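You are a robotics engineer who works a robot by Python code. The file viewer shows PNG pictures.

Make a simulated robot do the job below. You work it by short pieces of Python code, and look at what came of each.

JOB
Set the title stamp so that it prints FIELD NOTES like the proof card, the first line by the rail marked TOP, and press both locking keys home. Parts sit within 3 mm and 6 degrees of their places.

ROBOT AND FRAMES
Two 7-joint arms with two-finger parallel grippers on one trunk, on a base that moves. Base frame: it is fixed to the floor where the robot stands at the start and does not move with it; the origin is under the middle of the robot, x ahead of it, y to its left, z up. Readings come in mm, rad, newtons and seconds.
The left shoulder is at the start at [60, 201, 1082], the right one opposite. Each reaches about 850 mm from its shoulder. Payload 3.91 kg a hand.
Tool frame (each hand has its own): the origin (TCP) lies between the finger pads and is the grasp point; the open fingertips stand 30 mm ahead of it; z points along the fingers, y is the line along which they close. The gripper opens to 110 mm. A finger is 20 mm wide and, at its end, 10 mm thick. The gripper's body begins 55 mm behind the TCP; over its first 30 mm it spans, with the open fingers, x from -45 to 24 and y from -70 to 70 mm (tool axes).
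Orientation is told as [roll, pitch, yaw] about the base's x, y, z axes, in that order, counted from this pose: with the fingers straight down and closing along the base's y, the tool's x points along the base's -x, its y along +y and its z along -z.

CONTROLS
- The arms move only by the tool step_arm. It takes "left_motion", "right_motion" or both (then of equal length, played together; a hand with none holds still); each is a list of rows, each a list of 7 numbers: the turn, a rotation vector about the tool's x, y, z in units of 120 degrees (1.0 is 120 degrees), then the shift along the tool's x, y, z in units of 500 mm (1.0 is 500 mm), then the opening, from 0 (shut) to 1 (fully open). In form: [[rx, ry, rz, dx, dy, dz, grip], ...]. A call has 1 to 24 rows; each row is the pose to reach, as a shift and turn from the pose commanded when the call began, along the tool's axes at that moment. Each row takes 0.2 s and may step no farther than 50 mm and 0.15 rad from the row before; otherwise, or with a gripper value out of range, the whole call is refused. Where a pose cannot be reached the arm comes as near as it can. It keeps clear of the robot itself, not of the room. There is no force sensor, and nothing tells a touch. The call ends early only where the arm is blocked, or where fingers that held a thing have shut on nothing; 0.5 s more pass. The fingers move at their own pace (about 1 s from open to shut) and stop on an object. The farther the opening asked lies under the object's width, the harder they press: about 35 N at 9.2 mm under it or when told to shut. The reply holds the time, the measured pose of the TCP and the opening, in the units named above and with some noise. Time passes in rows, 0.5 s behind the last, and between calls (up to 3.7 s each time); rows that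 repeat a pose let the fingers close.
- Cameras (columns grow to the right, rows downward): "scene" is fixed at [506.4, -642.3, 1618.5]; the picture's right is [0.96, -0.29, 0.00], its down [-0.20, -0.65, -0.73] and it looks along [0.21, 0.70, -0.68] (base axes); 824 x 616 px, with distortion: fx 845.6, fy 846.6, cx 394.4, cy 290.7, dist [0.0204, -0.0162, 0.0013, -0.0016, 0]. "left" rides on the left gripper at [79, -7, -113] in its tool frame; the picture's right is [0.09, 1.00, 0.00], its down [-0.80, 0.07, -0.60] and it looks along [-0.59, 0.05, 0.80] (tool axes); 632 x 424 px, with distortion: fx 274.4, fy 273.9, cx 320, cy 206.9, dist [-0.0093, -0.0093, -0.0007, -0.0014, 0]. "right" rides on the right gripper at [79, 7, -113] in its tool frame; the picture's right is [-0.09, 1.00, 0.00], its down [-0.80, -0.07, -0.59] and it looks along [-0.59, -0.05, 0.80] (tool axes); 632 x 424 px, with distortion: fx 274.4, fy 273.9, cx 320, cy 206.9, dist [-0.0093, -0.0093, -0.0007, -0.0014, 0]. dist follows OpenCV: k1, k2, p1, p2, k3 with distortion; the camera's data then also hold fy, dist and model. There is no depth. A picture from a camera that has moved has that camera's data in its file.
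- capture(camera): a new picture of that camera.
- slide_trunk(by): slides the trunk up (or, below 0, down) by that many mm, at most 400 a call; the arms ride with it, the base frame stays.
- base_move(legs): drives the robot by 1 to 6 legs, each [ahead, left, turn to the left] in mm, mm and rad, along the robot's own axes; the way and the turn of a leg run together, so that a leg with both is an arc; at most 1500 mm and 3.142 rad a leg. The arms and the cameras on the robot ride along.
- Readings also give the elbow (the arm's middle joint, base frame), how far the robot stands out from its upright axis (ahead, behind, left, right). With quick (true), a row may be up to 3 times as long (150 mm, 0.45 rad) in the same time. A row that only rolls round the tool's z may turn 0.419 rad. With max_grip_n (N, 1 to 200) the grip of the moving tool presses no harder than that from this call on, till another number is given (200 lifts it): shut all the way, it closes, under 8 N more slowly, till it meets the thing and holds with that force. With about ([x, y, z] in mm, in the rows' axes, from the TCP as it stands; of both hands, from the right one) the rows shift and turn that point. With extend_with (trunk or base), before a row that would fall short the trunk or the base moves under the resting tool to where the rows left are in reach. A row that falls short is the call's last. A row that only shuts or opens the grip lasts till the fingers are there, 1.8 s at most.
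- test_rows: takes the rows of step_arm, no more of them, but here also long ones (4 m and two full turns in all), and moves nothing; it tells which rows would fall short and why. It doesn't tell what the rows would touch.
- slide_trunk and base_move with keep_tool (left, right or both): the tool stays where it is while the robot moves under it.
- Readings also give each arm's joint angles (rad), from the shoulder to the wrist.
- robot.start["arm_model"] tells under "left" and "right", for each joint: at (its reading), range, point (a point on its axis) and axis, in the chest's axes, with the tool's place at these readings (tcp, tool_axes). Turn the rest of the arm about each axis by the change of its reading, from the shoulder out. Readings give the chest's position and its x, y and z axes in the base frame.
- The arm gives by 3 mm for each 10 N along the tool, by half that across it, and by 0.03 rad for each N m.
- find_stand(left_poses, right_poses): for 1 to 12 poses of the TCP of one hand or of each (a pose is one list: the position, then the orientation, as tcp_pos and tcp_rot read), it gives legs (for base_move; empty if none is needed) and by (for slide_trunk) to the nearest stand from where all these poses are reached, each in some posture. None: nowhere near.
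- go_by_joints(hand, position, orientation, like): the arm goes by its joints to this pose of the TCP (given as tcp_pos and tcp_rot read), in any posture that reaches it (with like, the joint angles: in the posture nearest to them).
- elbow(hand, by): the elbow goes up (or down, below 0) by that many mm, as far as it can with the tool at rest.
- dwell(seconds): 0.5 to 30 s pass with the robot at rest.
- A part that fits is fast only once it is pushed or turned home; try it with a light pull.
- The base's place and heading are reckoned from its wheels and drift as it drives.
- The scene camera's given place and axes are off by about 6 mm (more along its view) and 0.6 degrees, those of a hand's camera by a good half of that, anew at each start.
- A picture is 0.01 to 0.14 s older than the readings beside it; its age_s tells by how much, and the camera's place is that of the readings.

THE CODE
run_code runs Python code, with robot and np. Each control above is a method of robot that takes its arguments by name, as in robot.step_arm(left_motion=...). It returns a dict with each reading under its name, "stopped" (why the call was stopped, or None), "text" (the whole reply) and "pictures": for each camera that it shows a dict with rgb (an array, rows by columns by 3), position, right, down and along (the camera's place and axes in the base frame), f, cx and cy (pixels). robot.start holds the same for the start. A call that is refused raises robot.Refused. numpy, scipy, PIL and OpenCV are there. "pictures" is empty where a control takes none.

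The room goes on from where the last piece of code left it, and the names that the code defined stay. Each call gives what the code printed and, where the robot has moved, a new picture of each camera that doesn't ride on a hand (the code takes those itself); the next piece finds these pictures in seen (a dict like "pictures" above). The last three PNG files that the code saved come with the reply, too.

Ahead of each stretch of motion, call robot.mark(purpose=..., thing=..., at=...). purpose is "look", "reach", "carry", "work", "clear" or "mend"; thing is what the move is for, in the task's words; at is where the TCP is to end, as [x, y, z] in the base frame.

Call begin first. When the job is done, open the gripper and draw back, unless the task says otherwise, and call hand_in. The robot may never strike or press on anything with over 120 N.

Request:
begin()

```text
The code runs in /workdir/runs/start0.
clock: 0.0
left_tcp_pos: [415.3, 162.0, 1204.3]
left_tcp_rot: [0.0, 0.001, 0.001]
left_opening: 110.0
left_joint angles: [-0.449, 0.222, -0.058, 1.463, -0.311, 1.595, 0.405]
left_elbow: [126.2, 284.6, 1404.1]
right_tcp_pos: [413.1, -166.7, 1184.9]
right_tcp_rot: [0.0, 0.001, -0.001]
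right_opening: 109.9
right_joint angles: [-0.192, 0.215, 0.223, 1.529, -0.367, 1.552, 0.45]
right_elbow: [130.7, -303.2, 1397.0]
trunk travel left (down, up): [-526.0, 64.0]
robot x, y, heading: [1.5, -1.4, -0.003]
stands out: [465.0, 287.0, 357.0, 376.0]
chest position: [1.4, 0.1, 1080.6]
chest axes: [[1.0, 0.0, -0.0015], [0.0, 1.0, 0.0], [0.0015, 0.0, 1.0]]
at 0 s; pictures: scene
```

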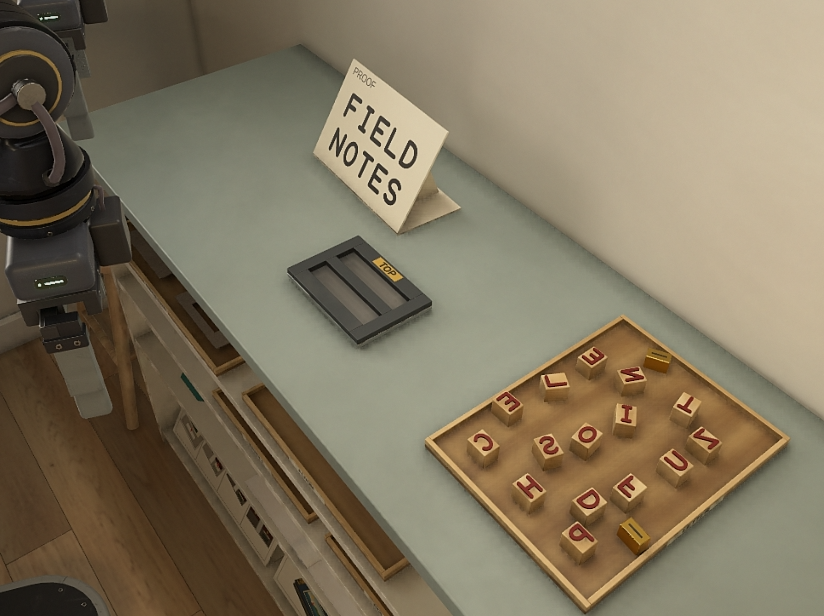

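```python
import cv2, json
from PIL import Image
print(robot.start.keys())
print(robot.start['text'])
for k,v in robot.start.items():
    if k not in('text','pictures'): print(k,v)
P={}
for c in ['scene','left','right']:
    r=robot.capture(camera=c)
    p=r['pictures'][c]; P[c]=p
    print(c,{k:v for k,v in p.items() if k!='rgb'})
    Image.fromarray(p['rgb']).save(c+'.png')
im=Image.fromarray(P['scene']['rgb']).crop((410,300,810,616)).resize((1600,1264),Image.LANCZOS); im.save('scene.png')
```

```text
dict_keys(['stopped', 'text', 'clock', 'left_tcp_pos', 'left_tcp_rot', 'left_opening', 'left_joint angles', 'left_elbow', 'right_tcp_pos', 'right_tcp_rot', 'right_opening', 'right_joint angles', 'right_elbow', 'trunk travel left (down, up)', 'robot x, y, heading', 'stands out', 'chest position', 'chest axes', 'pictures', 'arm_model'])
clock: 0.0
left_tcp_pos: [415.3, 162.0, 1204.3]
left_tcp_rot: [0.0, 0.001, 0.001]
left_opening: 110.0
left_joint angles: [-0.449, 0.222, -0.058, 1.463, -0.311, 1.595, 0.405]
left_elbow: [126.2, 284.6, 1404.1]
right_tcp_pos: [413.1, -166.7, 1184.9]
right_tcp_rot: [0.0, 0.001, -0.001]
right_opening: 109.9
right_joint angles: [-0.192, 0.215, 0.223, 1.529, -0.367, 1.552, 0.45]
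right_elbow: [130.7, -303.2, 1397.0]
trunk travel left (down, up): [-526.0, 64.0]
robot x, y, heading: [1.5, -1.4, -0.003]
stands out: [465.0, 287.0, 357.0, 376.0]
chest position: [1.4, 0.1, 1080.6]
chest axes: [[1.0, 0.0, -0.0015], [0.0, 1.0, 0.0], [0.0015, 0.0, 1.0]]
stopped None
clock 0.0
left_tcp_pos [415.3, 162.0, 1204.3]
left_tcp_rot [0.0, 0.001, 0.001]
left_opening 110.0
left_joint angles [-0.449, 0.222, -0.058, 1.463, -0.311, 1.595, 0.405]
left_elbow [126.2, 284.6, 1404.1]
right_tcp_pos [413.1, -166.7, 1184.9]
right_tcp_rot [0.0, 0.001, -0.001]
right_opening 109.9
right_joint angles [-0.192, 0.215, 0.223, 1.529, -0.367, 1.552, 0.45]
right_elbow [130.7, -303.2, 1397.0]
trunk travel left (down, up) [-526.0, 64.0]
robot x, y, heading [1.5, -1.4, -0.003]
stands out [465.0, 287.0, 357.0, 376.0]
chest position [1.4, 0.1, 1080.6]
chest axes [[1.0, 0.0, -0.0015], [0.0, 1.0, 0.0], [0.0015, 0.0, 1.0]]
arm_model {'left': {'at': [-0.44768, 0.22166, -0.0569, 1.46224, -0.31032, 1.59453, 0.40509], 'range': [[-2.25147, 2.25147], [-1.46608, 2.05949], [-2.56563, 2.56563], [0.03491, 2.6529], [-2.86234, 2.86234], [-2.00713, 2.00713], [-3.00197, 3.00197]], 'point': [[58.6, 146.3, -150.9], [58.4, 201.5, 0.3], [78.3, 226.3, 96.6], [124.9, 284.3, 321.2], [216.6, 245.0, 323.7], [411.5, 161.4, 329.2], [411.7, 161.4, 259.2]], 'axis': [[-0.0014, 0.3429, 0.9394], [0.4333, 0.8468, -0.3085], [-0.1968, -0.2452, -0.9493], [0.3827, 0.8723, -0.3046], [-0.9187, 0.3941, -0.0256], [0.3942, 0.919, 0.0008], [-0.002, 0.0, 1.0]], 'slides': [False, False, False, False, False, False, False], 'tcp': [412.0, 161.4, 124.2], 'tool_axes': [[-1.0, 0.0001, -0.002], [0.0001, 1.0, 0.0], [0.002, 0.0, -1.0]]}, 'right': {'at': [-0.19216, 0.2138, 0.22393, 1.52873, -0.36617, 1.5523, 0.44977], 'range': [[-2.25147, 2.25147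], [-1.46608, 2.05949], [-2.56563, 2.56563], [0.03491, 2.6529], [-2.86234, 2.86234], [-2.00713, 2.00713], [-3.00197, 3.00197]], 'point': [[58.6, -146.2, -150.9], [58.4, -201.4, 0.3], [79.4, -231.5, 94.8], [128.3, -301.7, 315.4], [218.3, -258.4, 313.7], [409.4, -166.4, 310.2], [409.5, -166.4, 240.2]], 'axis': [[0.0014, 0.3429, -0.9394], [-0.1915, 0.9221, 0.3363], [0.2069, -0.297, 0.9322], [-0.3998, 0.844, 0.3576], [0.9009, 0.4338, -0.0167], [-0.4339, 0.901, -0.0005], [0.0019, 0.0004, -1.0]], 'slides': [False, False, False, False, False, False, False], 'tcp': [409.8, -166.3, 105.2], 'tool_axes': [[-1.0, 0.001, -0.0019], [0.001, 1.0, 0.0004], [0.0019, 0.0004, -1.0]]}}
scene {'position': array([ 506.4, -642.3, 1618.5]), 'right': array([ 0.958 , -0.2867,  0.    ]), 'down': array([-0.1955, -0.6534, -0.7313]), 'along': array([ 0.2097,  0.7006, -0.682 ]), 'f': 845.6, 'cx': 394.4, 'cy': 290.7, 'fy': 846.6, 'dist': array([ 0.0204, -0.0162,  0.0013, -0.0016,  0.    ]), 'model': 'radial', 'age_s': 0.05}
left {'position': array([ 337.4,  155.1, 1316.1]), 'right': array([-8.86e-02,  9.96e-01, -7.00e-04]), 'down': array([0.8015, 0.0717, 0.5937]), 'along': array([ 0.5914,  0.052 , -0.8047]), 'f': 274.4, 'cx': 320.0, 'cy': 206.9, 'fy': 273.9, 'dist': array([-0.0093, -0.0093, -0.0007, -0.0014,  0.    ]), 'model': 'radial', 'age_s': 0.041}
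right {'position': array([ 336.2, -158.7, 1298.7]), 'right': array([ 8.92e-02,  9.96e-01, -2.00e-04]), 'down': array([ 0.8009, -0.0716,  0.5945]), 'along': array([ 0.5921, -0.0531, -0.8041]), 'f': 274.4, 'cx': 320.0, 'cy': 206.9, 'fy': 273.9, 'dist': array([-0.0093, -0.0093, -0.0007, -0.0014,  0.    ]), 'model': 'radial', 'age_s': 0.043}
at 0 s; pictures: left.png, right.png, scene.png
```

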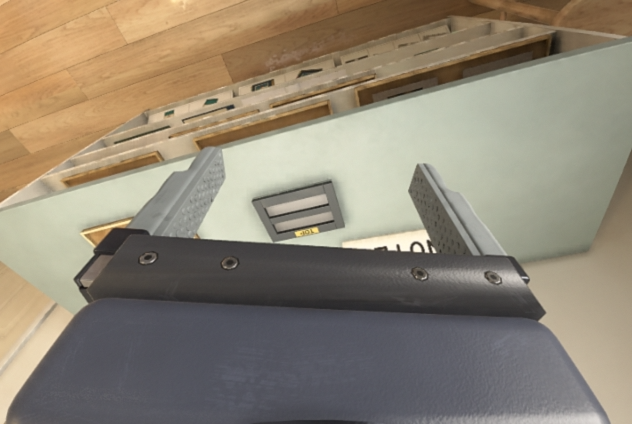

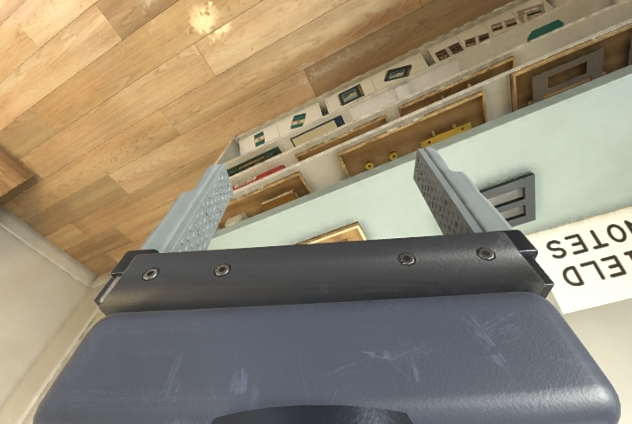

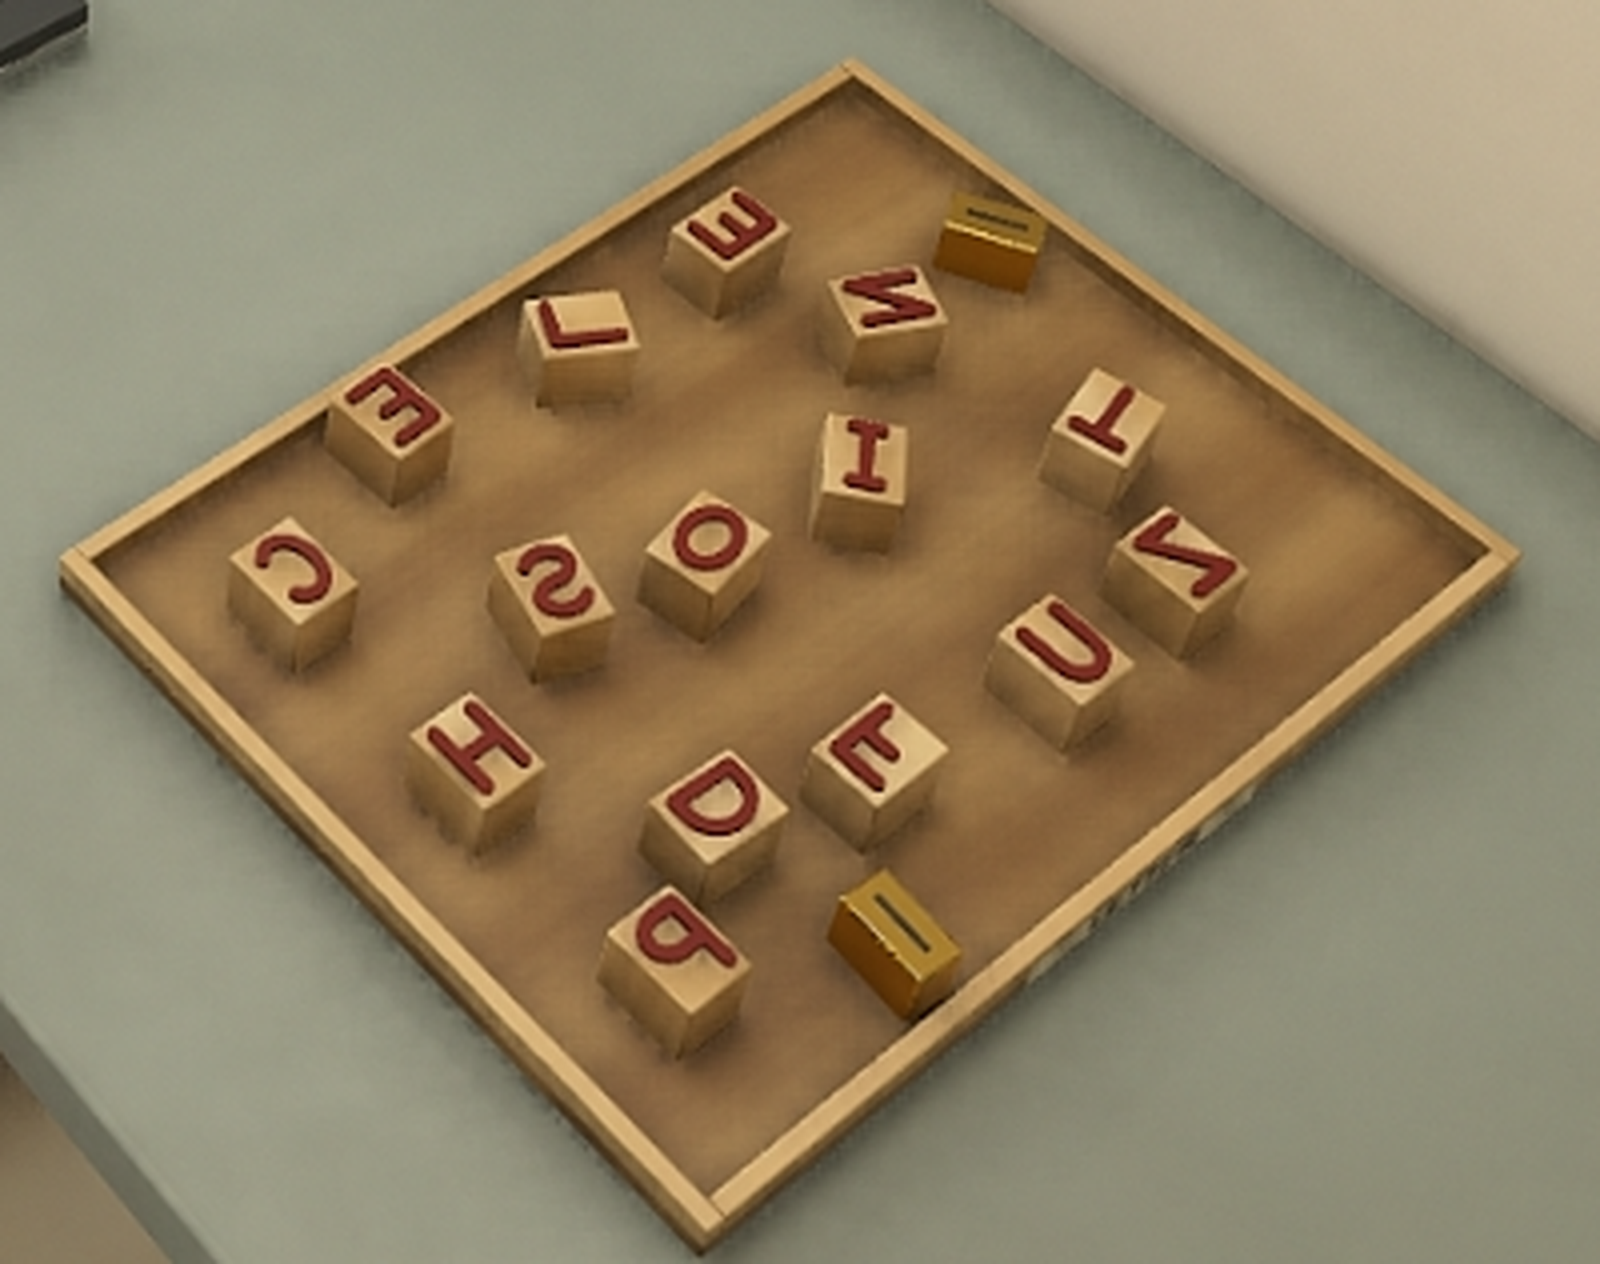

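```python
def avg(cam,n=8):
    ims=[]
    for i in range(n):
        p=robot.capture(camera=cam)['pictures'][cam]; ims.append(p['rgb'].astype(np.float32))
    p=dict(p); p['rgb']=np.clip(np.mean(ims,0)+.5,0,255).astype(np.uint8); return p
for c in P: P[c]=avg(c)
P0=dict(P)
def crop(p,box,s,name):
    im=Image.fromarray(p['rgb']).crop(box); im=im.resize((im.width*s,im.height*s),Image.BICUBIC); im.save(name)
crop(P['scene'],(275,220,445,360),8,'a.png')
crop(P['left'],(240,165,360,255),10,'b.png')
crop(P['right'],(460,160,632,320),7,'c.png')
print(robot.capture(camera='scene')['text'])
```

```text
taken
at 0 s; pictures: a.png, b.png, c.png
```

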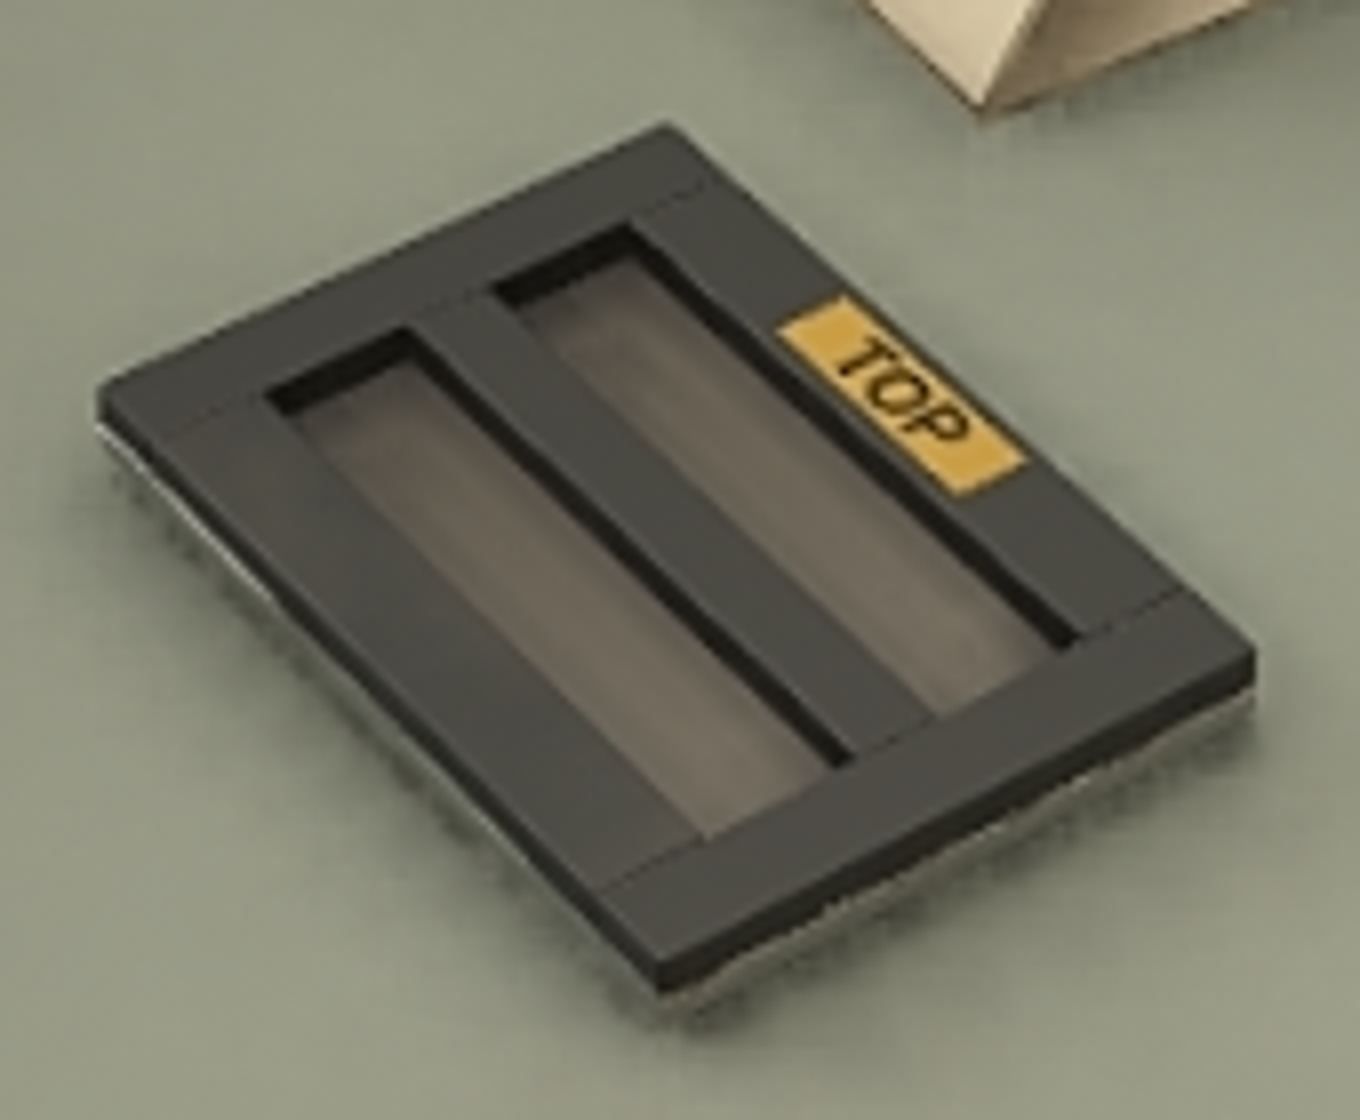

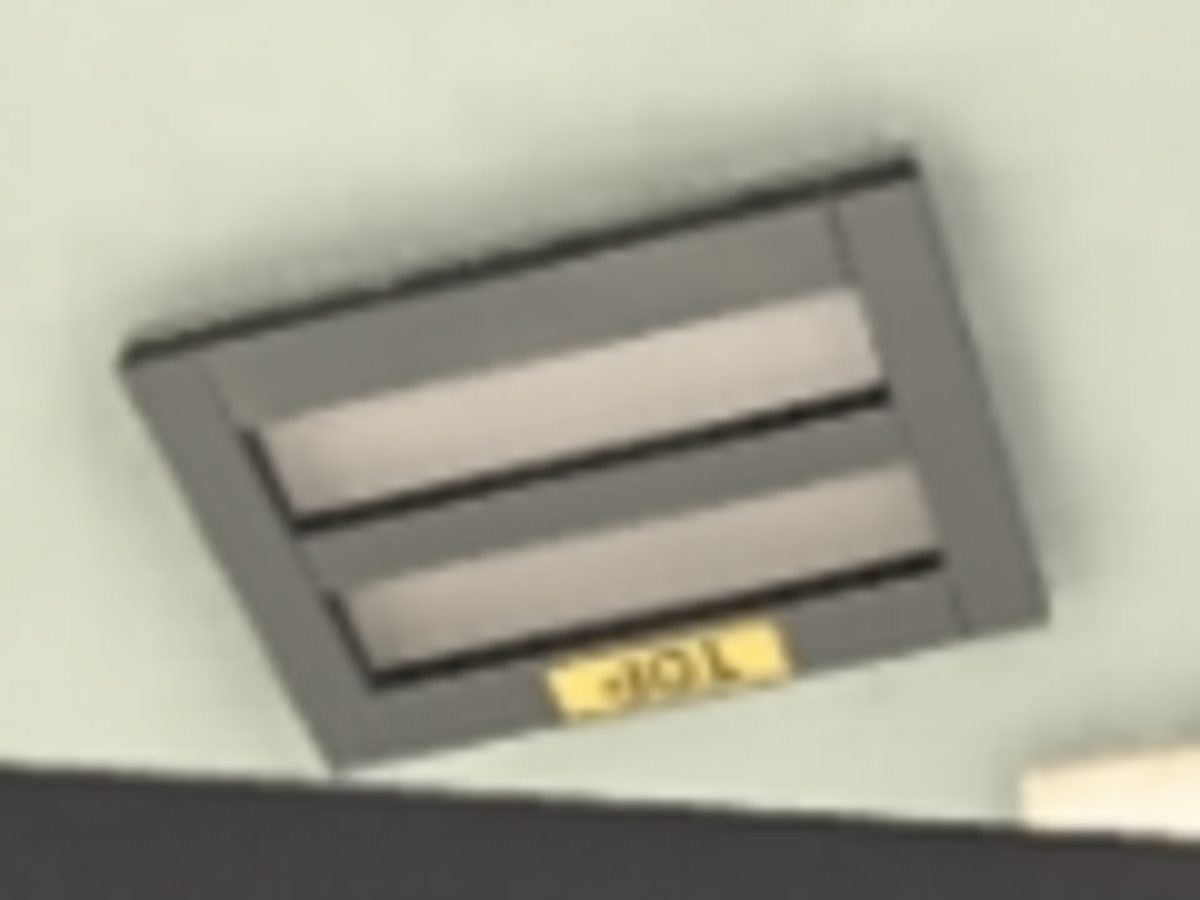

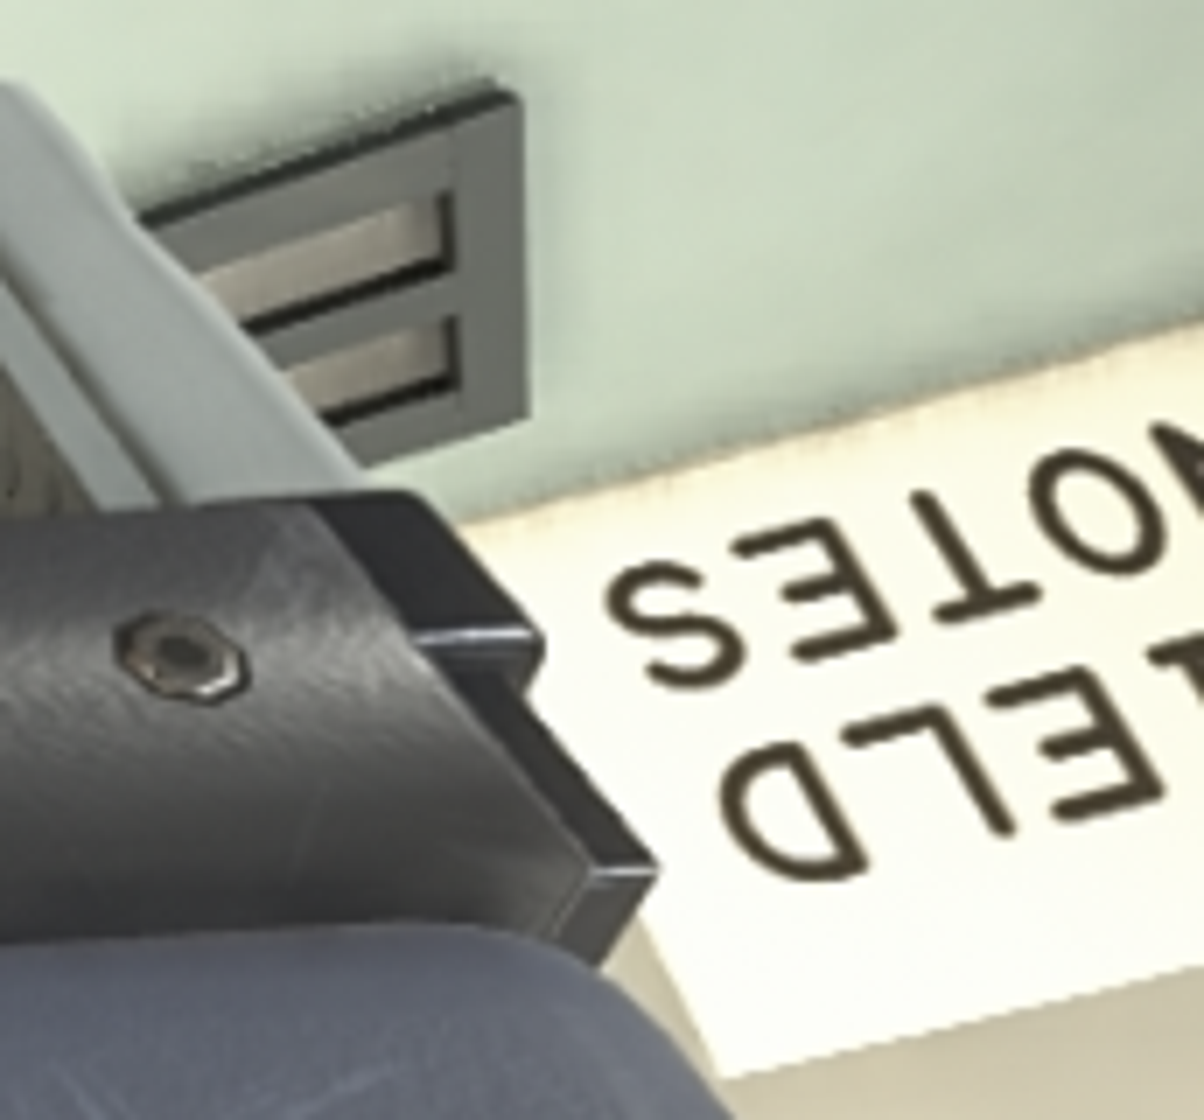

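```python
from scipy.spatial.transform import Rotation as Rot
from scipy.optimize import least_squares
np.set_printoptions(precision=2,suppress=True,linewidth=160)
def K(p): return np.array([[p['f'],0,p['cx']],[0,p['fy'],p['cy']],[0,0,1.]])
def Rc(p):
    M=np.array([p['right'],p['down'],p['along']]); u,s,vt=np.linalg.svd(M); return u@vt
def ray(p,uv):
    uv=np.array(uv,float).reshape(-1,1,2)
    n=cv2.undistortPoints(uv,K(p),np.array(p['dist'])).reshape(-1,2)
    d=np.c_[n,np.ones(len(n))]@Rc(p); return d/np.linalg.norm(d,axis=1)[:,None]
def proj(p,X):
    X=np.array(X,float).reshape(-1,3); c=(X-p['position'])@Rc(p).T
    x=c[:,0]/c[:,2]; y=c[:,1]/c[:,2]; k1,k2,p1,p2,k3=p['dist']; r2=x*x+y*y
    f=1+k1*r2+k2*r2*r2+k3*r2**3
    xd=x*f+2*p1*x*y+p2*(r2+2*x*x); yd=y*f+p1*(r2+2*y*y)+2*p2*x*y
    return np.c_[p['f']*xd+p['cx'],p['fy']*yd+p['cy']]
def onz(p,uv,z):
    d=ray(p,uv); t=(z-p['position'][2])/d[:,2]; return p['position']+d*t[:,None]
def tri(obs):
    A=np.zeros((3,3));b=np.zeros(3)
    for p,uv in obs:
        d=ray(p,uv)[0]; M=np.eye(3)-np.outer(d,d); A+=M; b+=M@p['position']
    X=np.linalg.solve(A,b); return X,[ (proj(p,X)[0]-uv).round(1) for p,uv in obs]
def z2(uv,box,s): return (np.array(uv,float)+.5)/s-.5+np.array(box[:2])
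# frame pts: outer near-left, far-left, far-right, near-right; ch2 (near) NL FL FR NR; ch1
sF=z2([(98,388),(668,120),(1256,650),(660,962),(262,394),(408,324),(856,760),(708,838),(490,286),(632,220),(1082,640),(938,716)],(275,220),8)
lF=z2([(920,175),(1050,622),(335,770),(116,370),(856,287),(890,402),(298,537),(238,430),(914,462),(945,567),(372,693),(322,594)],(240,165),10)
for a,b in zip(sF,lF): print(tri([(P0['scene'],a),(P0['left'],b)]))
rF=z2([(523,98),(530,416)],(460,160),7)
for i in range(2): print(tri([(P0['scene'],sF[i]),(P0['left'],lF[i]),(P0['right'],rF[i])]), tri([(P0['left'],lF[i]),(P0['right'],rF[i])]))
```

```text
(array([607.39, 201.88, 873.81]), [array([-2.2,  2.5]), array([0.6, 2.2])])
(array([716.11, 242.51, 872.98]), [array([-1.7,  2.8]), array([0.7, 2. ])])
(array([772.89,  89.51, 871.95]), [array([-1.5,  2.2]), array([0.5, 1.5])])
(array([663.85,  48.18, 875.29]), [array([-1.6,  1.8]), array([0.4, 1.4])])
(array([633.24, 192.3 , 874.15]), [array([-2. ,  2.4]), array([0.6, 2. ])])
(array([660.24, 201.95, 874.33]), [array([-2. ,  2.6]), array([0.6, 2.1])])
(array([704.73,  82.84, 873.57]), [array([-1.5,  1.9]), array([0.4, 1.4])])
(array([677.48,  71.67, 874.71]), [array([-1.8,  2.1]), array([0.5, 1.6])])
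(array([675.9 , 208.66, 873.1 ]), [array([-2. ,  2.7]), array([0.7, 2.1])])
(array([703.2 , 218.39, 872.91]), [array([-1.9,  2.8]), array([0.7, 2.1])])
(array([746.63,  98.  , 874.02]), [array([-1.4,  2. ]), array([0.4, 1.3])])
(array([719.48,  87.72, 874.23]), [array([-1.5,  2.1]), array([0.5, 1.5])])
(array([607.93, 201.42, 874.2 ]), [array([-1.7,  2.4]), array([0.4, 2.5]), array([ 0.4, -0.7])]) (array([605.9 , 200.13, 874.14]), [array([-0.2,  1.5]), array([ 0.1, -1.7])])
(array([716.33, 242.16, 873.97]), [array([-1.6,  2.3]), array([0.5, 2.4]), array([-0.1, -0.7])]) (array([712.67, 240.  , 875.43]), [array([-0.2,  1.5]), array([-0.1, -1.6])])
at 0 s; pictures: none, as the robot has not moved
```

```python
def rect(p,z,x0,x1,y0,y1,s,name=None,grid=50,org=(0,0),ang=0):
    # top view: up=+x, left=+y
    H=int((x1-x0)*s);W=int((y1-y0)*s)
    xs=x1-(np.arange(H)+.5)/s; ys=y1-(np.arange(W)+.5)/s
    X,Y=np.meshgrid(xs,ys,indexing='ij')
    c,sn=np.cos(ang),np.sin(ang)
    uv=proj(p,np.c_[org[0]+c*X.ravel()-sn*Y.ravel(),org[1]+sn*X.ravel()+c*Y.ravel(),np.full(X.size,z)]).astype(np.float32)
    im=cv2.remap(p['rgb'],uv[:,0].reshape(H,W),uv[:,1].reshape(H,W),cv2.INTER_CUBIC)
    if grid:
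        for x in np.arange(np.ceil(x0/grid)*grid,x1,grid):
            r=int((x1-x)*s); cv2.putText(im,'%d'%x,(2,r-2),0,.45,(0,255,255),1)
            for y in np.arange(np.ceil(y0/grid)*grid,y1,grid):
                cc=int((y1-y)*s); cv2.drawMarker(im,(cc,r),(0,255,255),0,7,1)
        for y in np.arange(np.ceil(y0/grid)*grid,y1,grid):
            cv2.putText(im,'%d'%y,(int((y1-y)*s),12),0,.45,(0,255,255),1)
    if name: Image.fromarray(im).save(name)
    return im
rect(P0['scene'],865,450,1150,-500,500,1.3,'a.png',100)
rect(P0['scene'],890,650,1050,-400,0,3.5,'b.png',50)
# tray corner
crop(P0['left'],(60,195,160,265),10,'c.png')
```

```text
at 0 s; pictures: a.png, b.png, c.png
```

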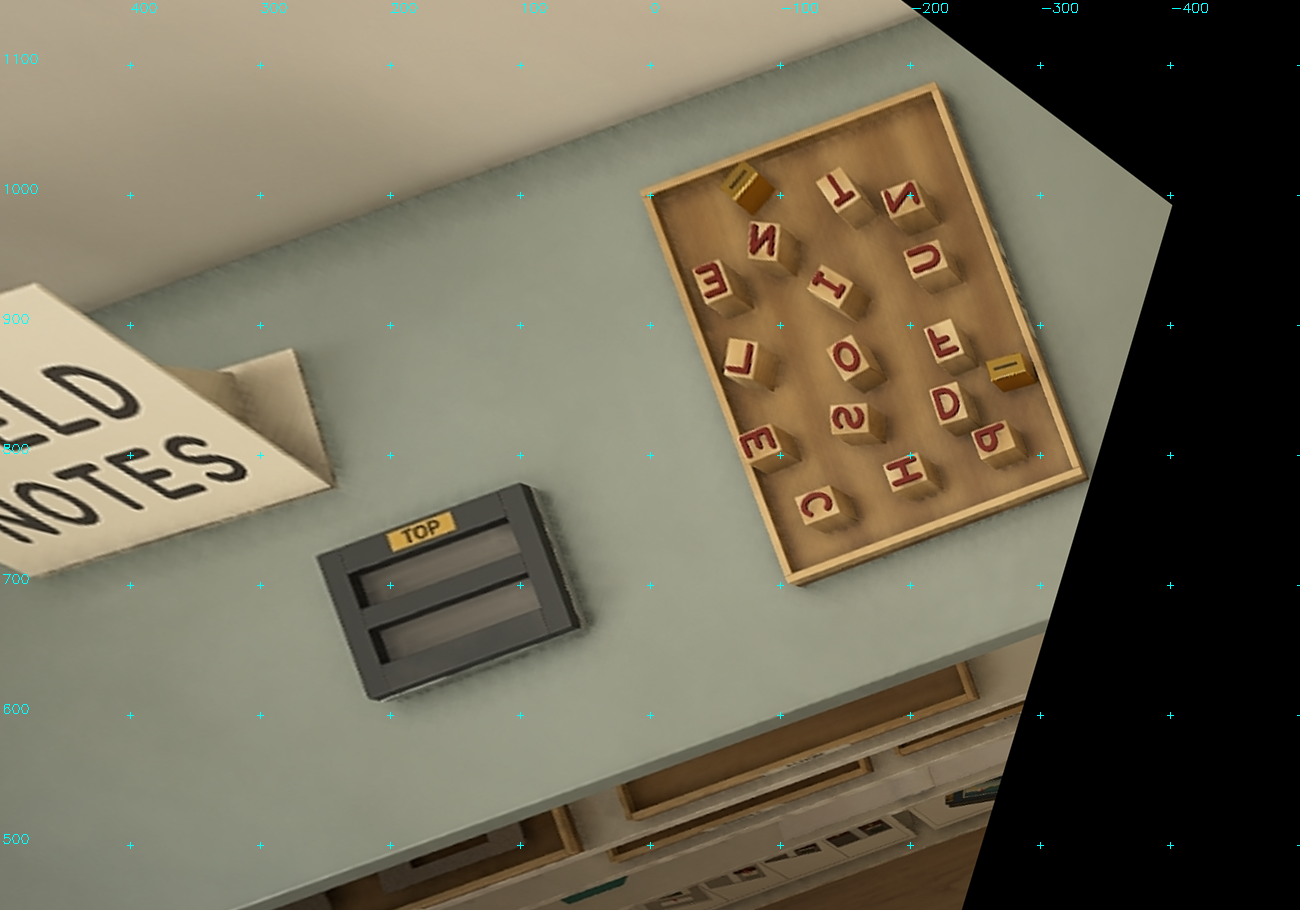

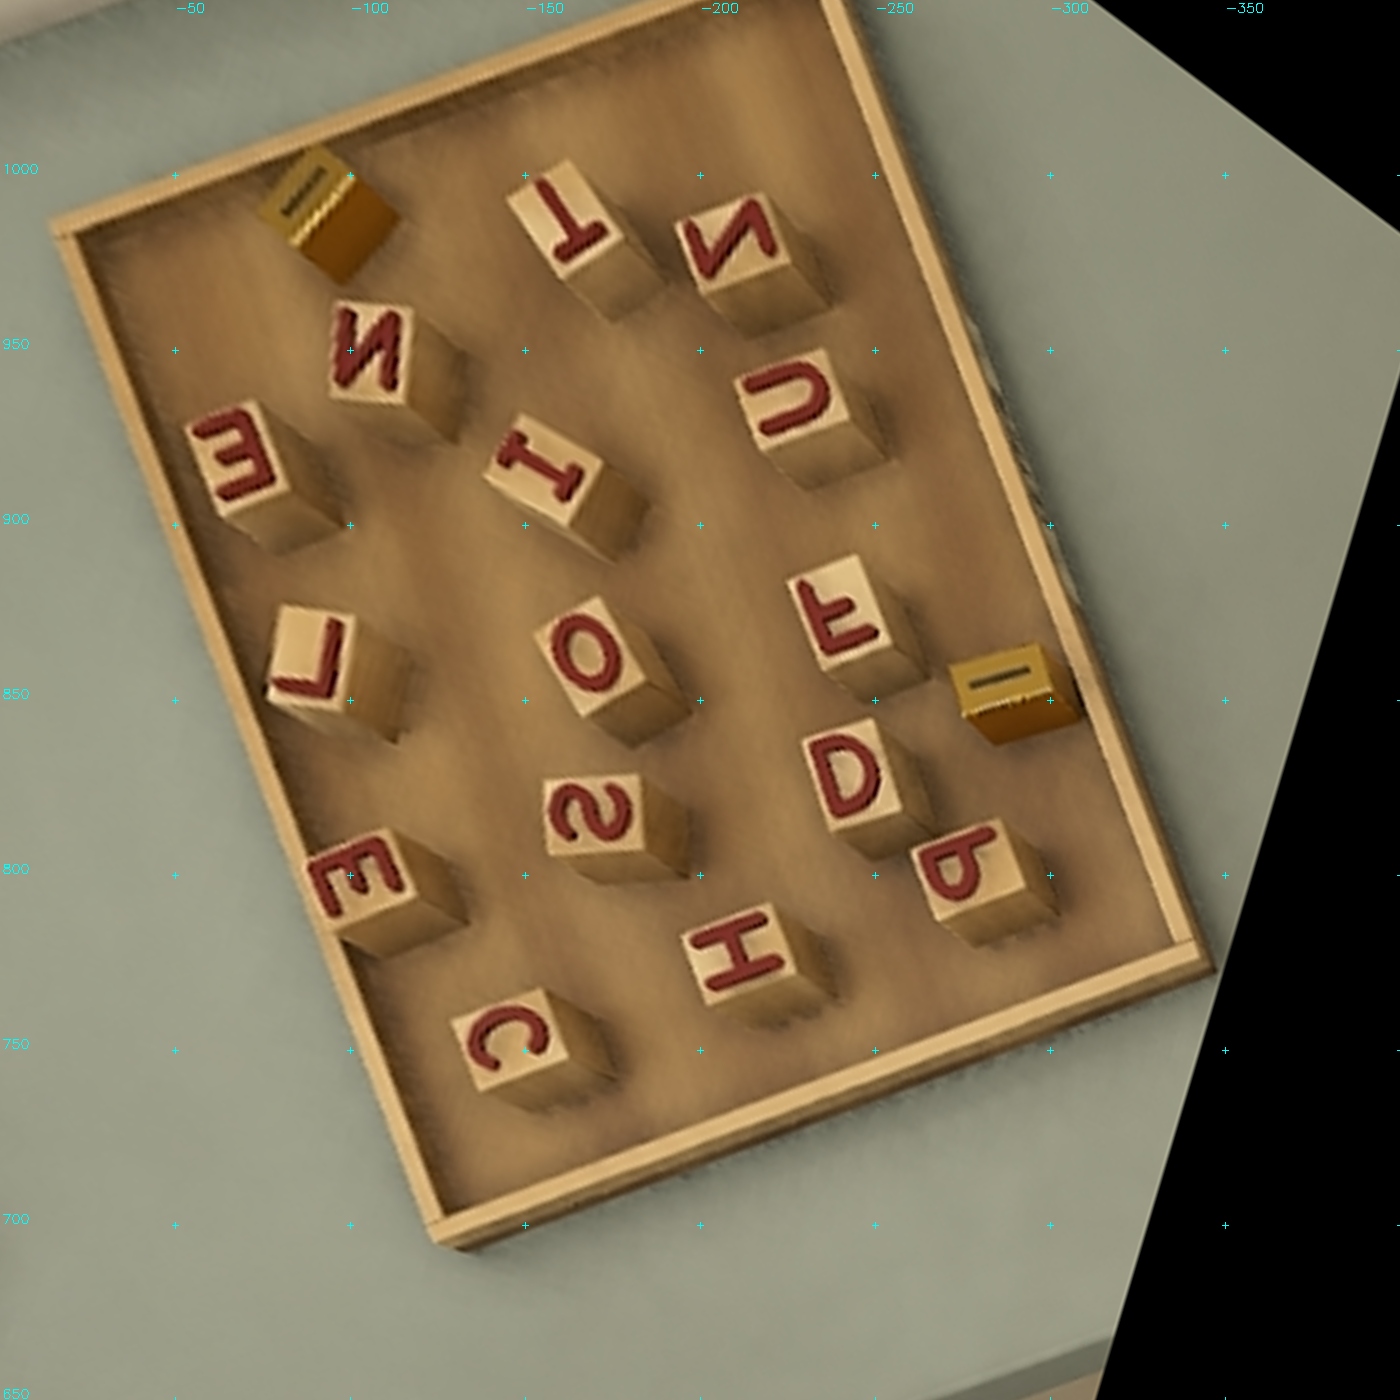

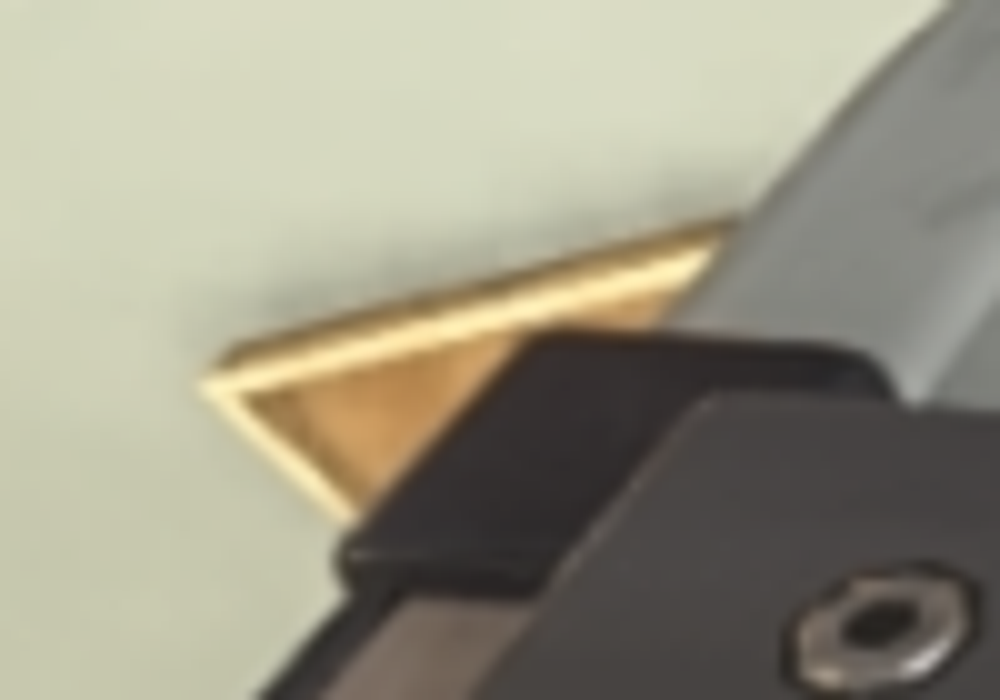

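```python
S=P0['scene']
print(tri([(S,z2((708,1234),(410,300),4)),(P0['left'],z2((195,385),(60,195),10))]))
crop(S,(550,460,670,575),12,'a.png')
crop(S,(560,335,730,470),8,'b.png')
A=np.radians(20.3); U=np.array([np.cos(A),np.sin(A),0]); V=np.array([-np.sin(A),np.cos(A),0]); Z=np.array([0,0,1.])
for nm,uv in dict(edge1=(135,222),edge2=(460,608),wall1=(460,160),wall2=(820,420)).items():
    X=onz(S,uv,860)[0]; print(nm,X,X@U,X@V)
for uv in [(50,577),(95,590),(108,612)]:
    print([onz(S,uv,z)[0] for z in (200,300)])
yaw=A-np.pi/2
poses=[[995,-87,910,0,0,A],[988,-160,910,0,0,A],[856,-286,910,0,0,A],[693,205,910,0,0,A],[650,190,910,0,0,A],[995,-87,960,0,0,A]]
print(robot.find_stand(right_poses=poses)['text'])
print(robot.find_stand(left_poses=poses)['text'])
print(robot.find_stand(right_poses=poses[:1])['text'])
```

```text
(array([ 783.16, -336.02,  871.36]), [array([-0.1,  0.1]), array([0. , 0.1])])
edge1 [424.29 382.34 860.  ] 530.5790945184291 211.38782313154593
edge2 [ 673.96 -297.28  860.  ] 528.9636864377975 -512.6374099862551
wall1 [925.25 396.33 860.  ] 1005.2830054275415 50.713285762719856
wall2 [1138.63 -204.85  860.  ] 996.8408357405824 -587.1565901643148
[array([134.52, 271.08, 200.  ]), array([160.74, 206.69, 300.  ])]
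[array([210.65, 222.01, 200.  ]), array([231.5 , 161.07, 300.  ])]
[array([230.77, 173.54, 200.  ]), array([250.2 , 116.02, 300.  ])]
legs: [[300.0, -225.0, 0.0], [0.0, 0.0, 1.047]]
by: 0.0
legs: [[375.0, -375.0, 0.0], [0.0, 0.0, -0.262]]
by: 0.0
legs: [[300.0, -150.0, 0.0], [0.0, 0.0, 1.047]]
by: -100.0
at 0 s; pictures: scene, a.png, b.png
```

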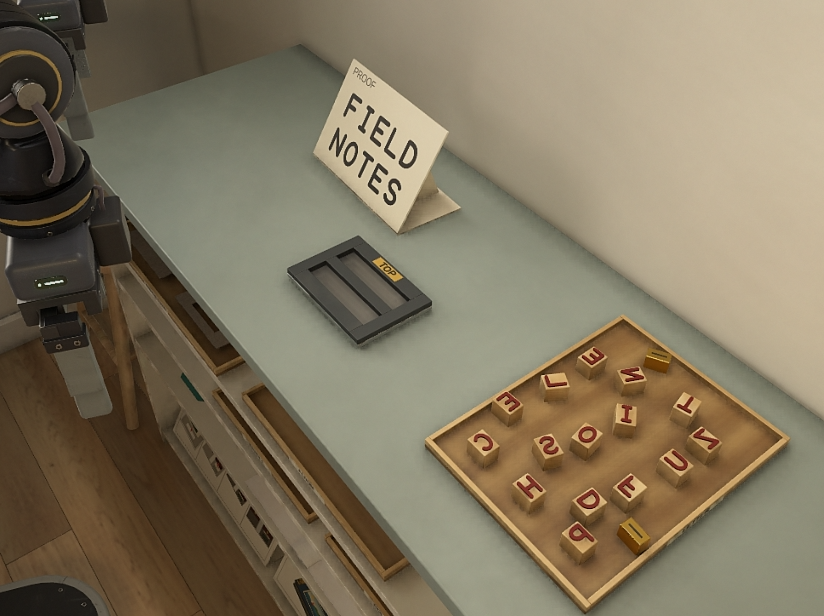

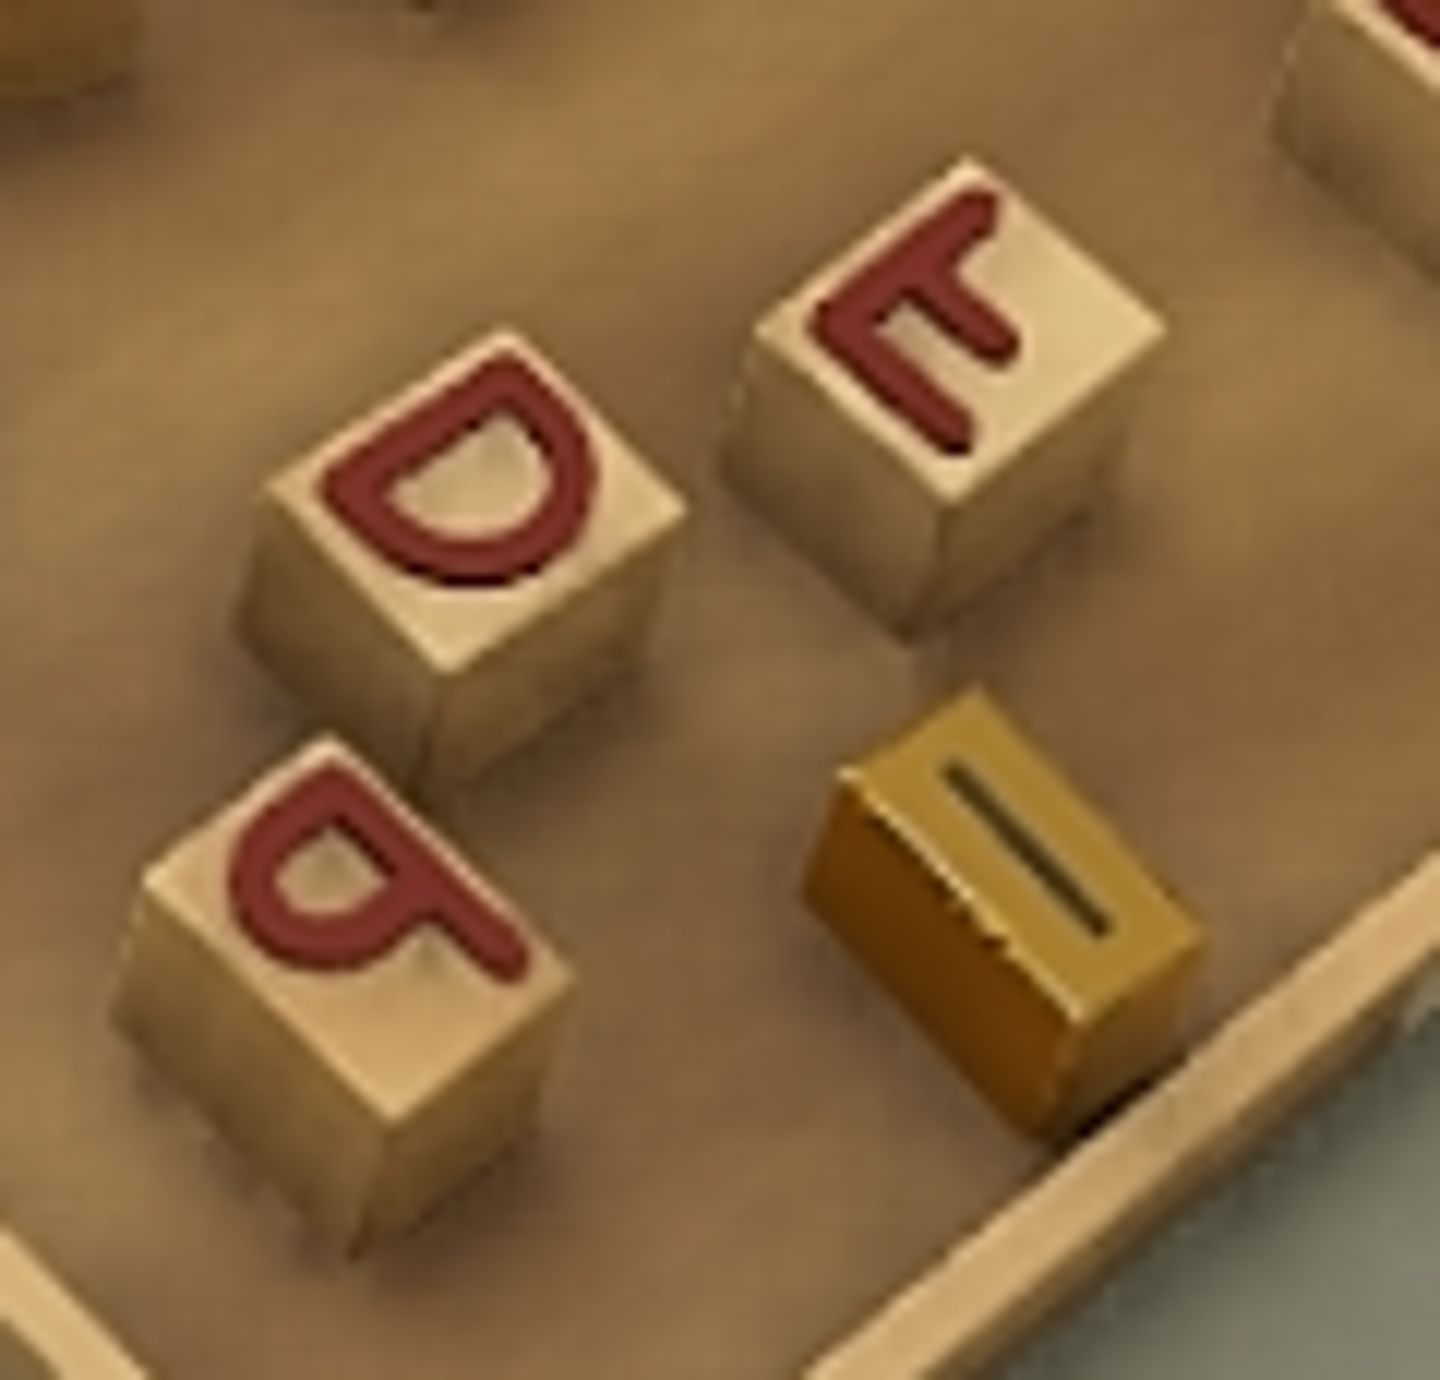

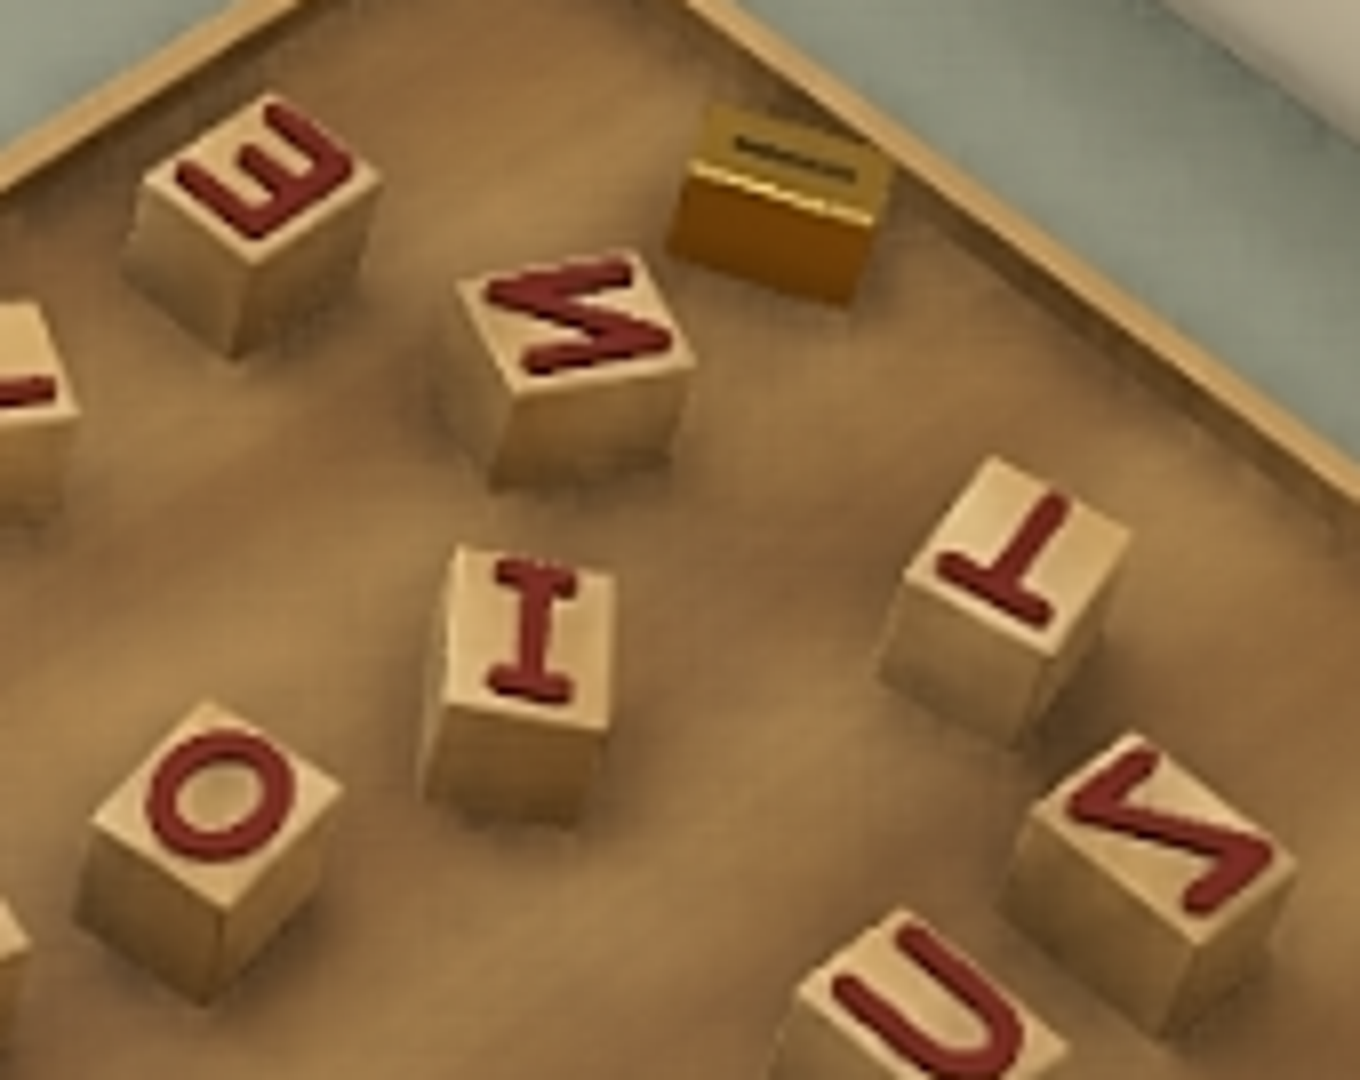

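```python
cr={'E1':[(185,424),(259,400),(290,494),(215,518)],'E2':[(298,866),(389,828),(418,898),(329,937)],'L':[(280,605),(358,615),(343,712),(267,700)],
'N':[(335,300),(413,305),(407,403),(329,398)],'T':[(506,198),(570,159),(622,243),(557,283)],'I':[(522,413),(608,461),(569,528),(484,479)],
'O':[(533,635),(599,596),(649,680),(583,718)],'S':[(542,777),(640,774),(644,851),(546,854)],'F':[(786,580),(858,554),(891,646),(819,672)],
'D':[(801,739),(875,718),(903,811),(829,833)],'Z':[(673,222),(766,193),(790,266),(697,295)],'U':[(733,374),(826,349),(847,423),(753,449)],
'P':[(910,850),(1001,819),(1026,891),(935,923)],'H':[(680,933),(772,903),(797,976),(705,1006)],'C':[(450,1020),(542,988),(568,1060),(476,1092)],
'K1':[(259,210),(320,143),(358,178),(296,243)],'K2':[(949,665),(1036,643),(1048,692),(962,714)]}
ZT=888
B0={}
for k,c in cr.items():
    c=np.array(c,float); X=np.c_[1050-c[:,1]/3.5,-c[:,0]/3.5,np.full(4,890.)]
    X=onz(S,proj(S,X),ZT)
    e1=(X[1]-X[0]+X[2]-X[3])/2; e2=(X[2]-X[1]+X[3]-X[0])/2
    if np.linalg.norm(e1)<np.linalg.norm(e2): e1,e2=e2,e1
    a=np.degrees(np.arctan2(e1[1],e1[0]))%180; a2=(np.degrees(np.arctan2(e2[1],e2[0]))+90)%180
    B0[k]=(X.mean(0),a)
    print(k,X.mean(0),'uv',round(X.mean(0)@U),round(X.mean(0)@V),round(a,1),round(a2,1),np.linalg.norm(e1).round(1),np.linalg.norm(e2).round(1))
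# heights
for top,bot in [((390,1120),(355,1258)),((950,505),(908,640)),((1078,1020),(1036,1143)),((835,775),(803,895))]:
    X=onz(S,z2(top,(550,460),12),ZT)[0]; b=z2(bot,(550,460),12)
    r=least_squares(lambda h:proj(S,X-Z*h[0])[0]-b,[20]); print(r.x,r.fun)
AM=robot.start['arm_model']
def fk(side,q):
    m=AM[side]; R=np.eye(3); t=np.zeros(3); pts=[]
    for i in range(7):
        a=np.array(m['axis'][i]); a=a/np.linalg.norm(a); p=np.array(m['point'][i])
        pts.append(R@p+t)
        Ri=Rot.from_rotvec(a*(q[i]-m['at'][i])).as_matrix()
        t=t+R@(p-Ri@p); R=R@Ri
    return R@np.array(m['tcp'])+t, R@np.array(m['tool_axes']).T, pts
for s in ('left','right'):
    p=np.array(AM[s]['point']); print(np.linalg.norm(p[3]-p[1]),np.linalg.norm(p[5]-p[3]))
    q=np.array(AM[s]['at']); 
    for e in (0.035,0.3,0.6,2.65):
        q[3]=e; pts=fk(s,q)[2]; print(e,np.linalg.norm(pts[5]-pts[1]))
```

```text
E1 [919.99 -66.21 888.  ] uv 840 -381 18.0 17.9 28.3 22.4
E2 [ 798.73 -100.95  888.  ] uv 714 -372 113.2 113.1 28.0 22.0
L [862.98 -87.62 888.  ] uv 779 -382 171.7 171.9 27.8 22.3
N [ 950.79 -104.53  888.  ] uv 855 -428 176.5 176.3 28.1 22.4
T [ 988.25 -159.75  888.  ] uv 871 -493 31.4 31.5 28.4 21.7
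I [ 916.77 -154.59  888.  ] uv 806 -463 60.4 59.9 28.2 22.0
O [ 863.19 -167.56  888.  ] uv 751 -457 30.9 30.3 27.9 21.9
S [ 818.28 -168.13  888.  ] uv 709 -442 91.8 93.0 28.1 22.1
F [ 875.87 -238.47  888.  ] uv 739 -528 19.7 19.9 28.0 21.9
D [ 829.38 -242.33  888.  ] uv 694 -515 16.7 16.2 28.0 22.1
Z [ 981.59 -207.81  888.  ] uv 849 -535 107.3 108.2 27.9 22.0
U [ 937.25 -224.5   888.  ] uv 801 -536 105.3 105.4 27.8 22.1
P [ 802.02 -275.57  888.  ] uv 657 -537 109.1 109.0 27.6 22.0
H [ 778.03 -209.82  888.  ] uv 657 -467 108.1 108.9 27.7 22.1
C [ 753.53 -144.06  888.  ] uv 657 -397 109.2 109.9 27.9 21.9
K1 [996.05 -86.55 888.  ] uv 904 -427 137.0 137.8 25.8 14.5
K2 [ 857.1  -284.38  888.  ] uv 705 -564 104.3 104.3 25.6 14.5
[21.03] [-0.35 -0.1 ]
[20.09] [-0.22 -0.07]
[18.61] [-0.26 -0.1 ]
[17.79] [-0.57 -0.19]
338.0161238757702 311.94225427152384
0.035 649.8604161119176
0.3 642.6839207431047
0.6 621.0006298219092
2.65 160.24029130009305
337.98536950584116 312.0101600909816
0.035 649.8964165463116
0.3 642.7107875458046
0.6 621.0164227157941
2.65 160.17146348894553
at 0 s; pictures: none, as the robot has not moved
```

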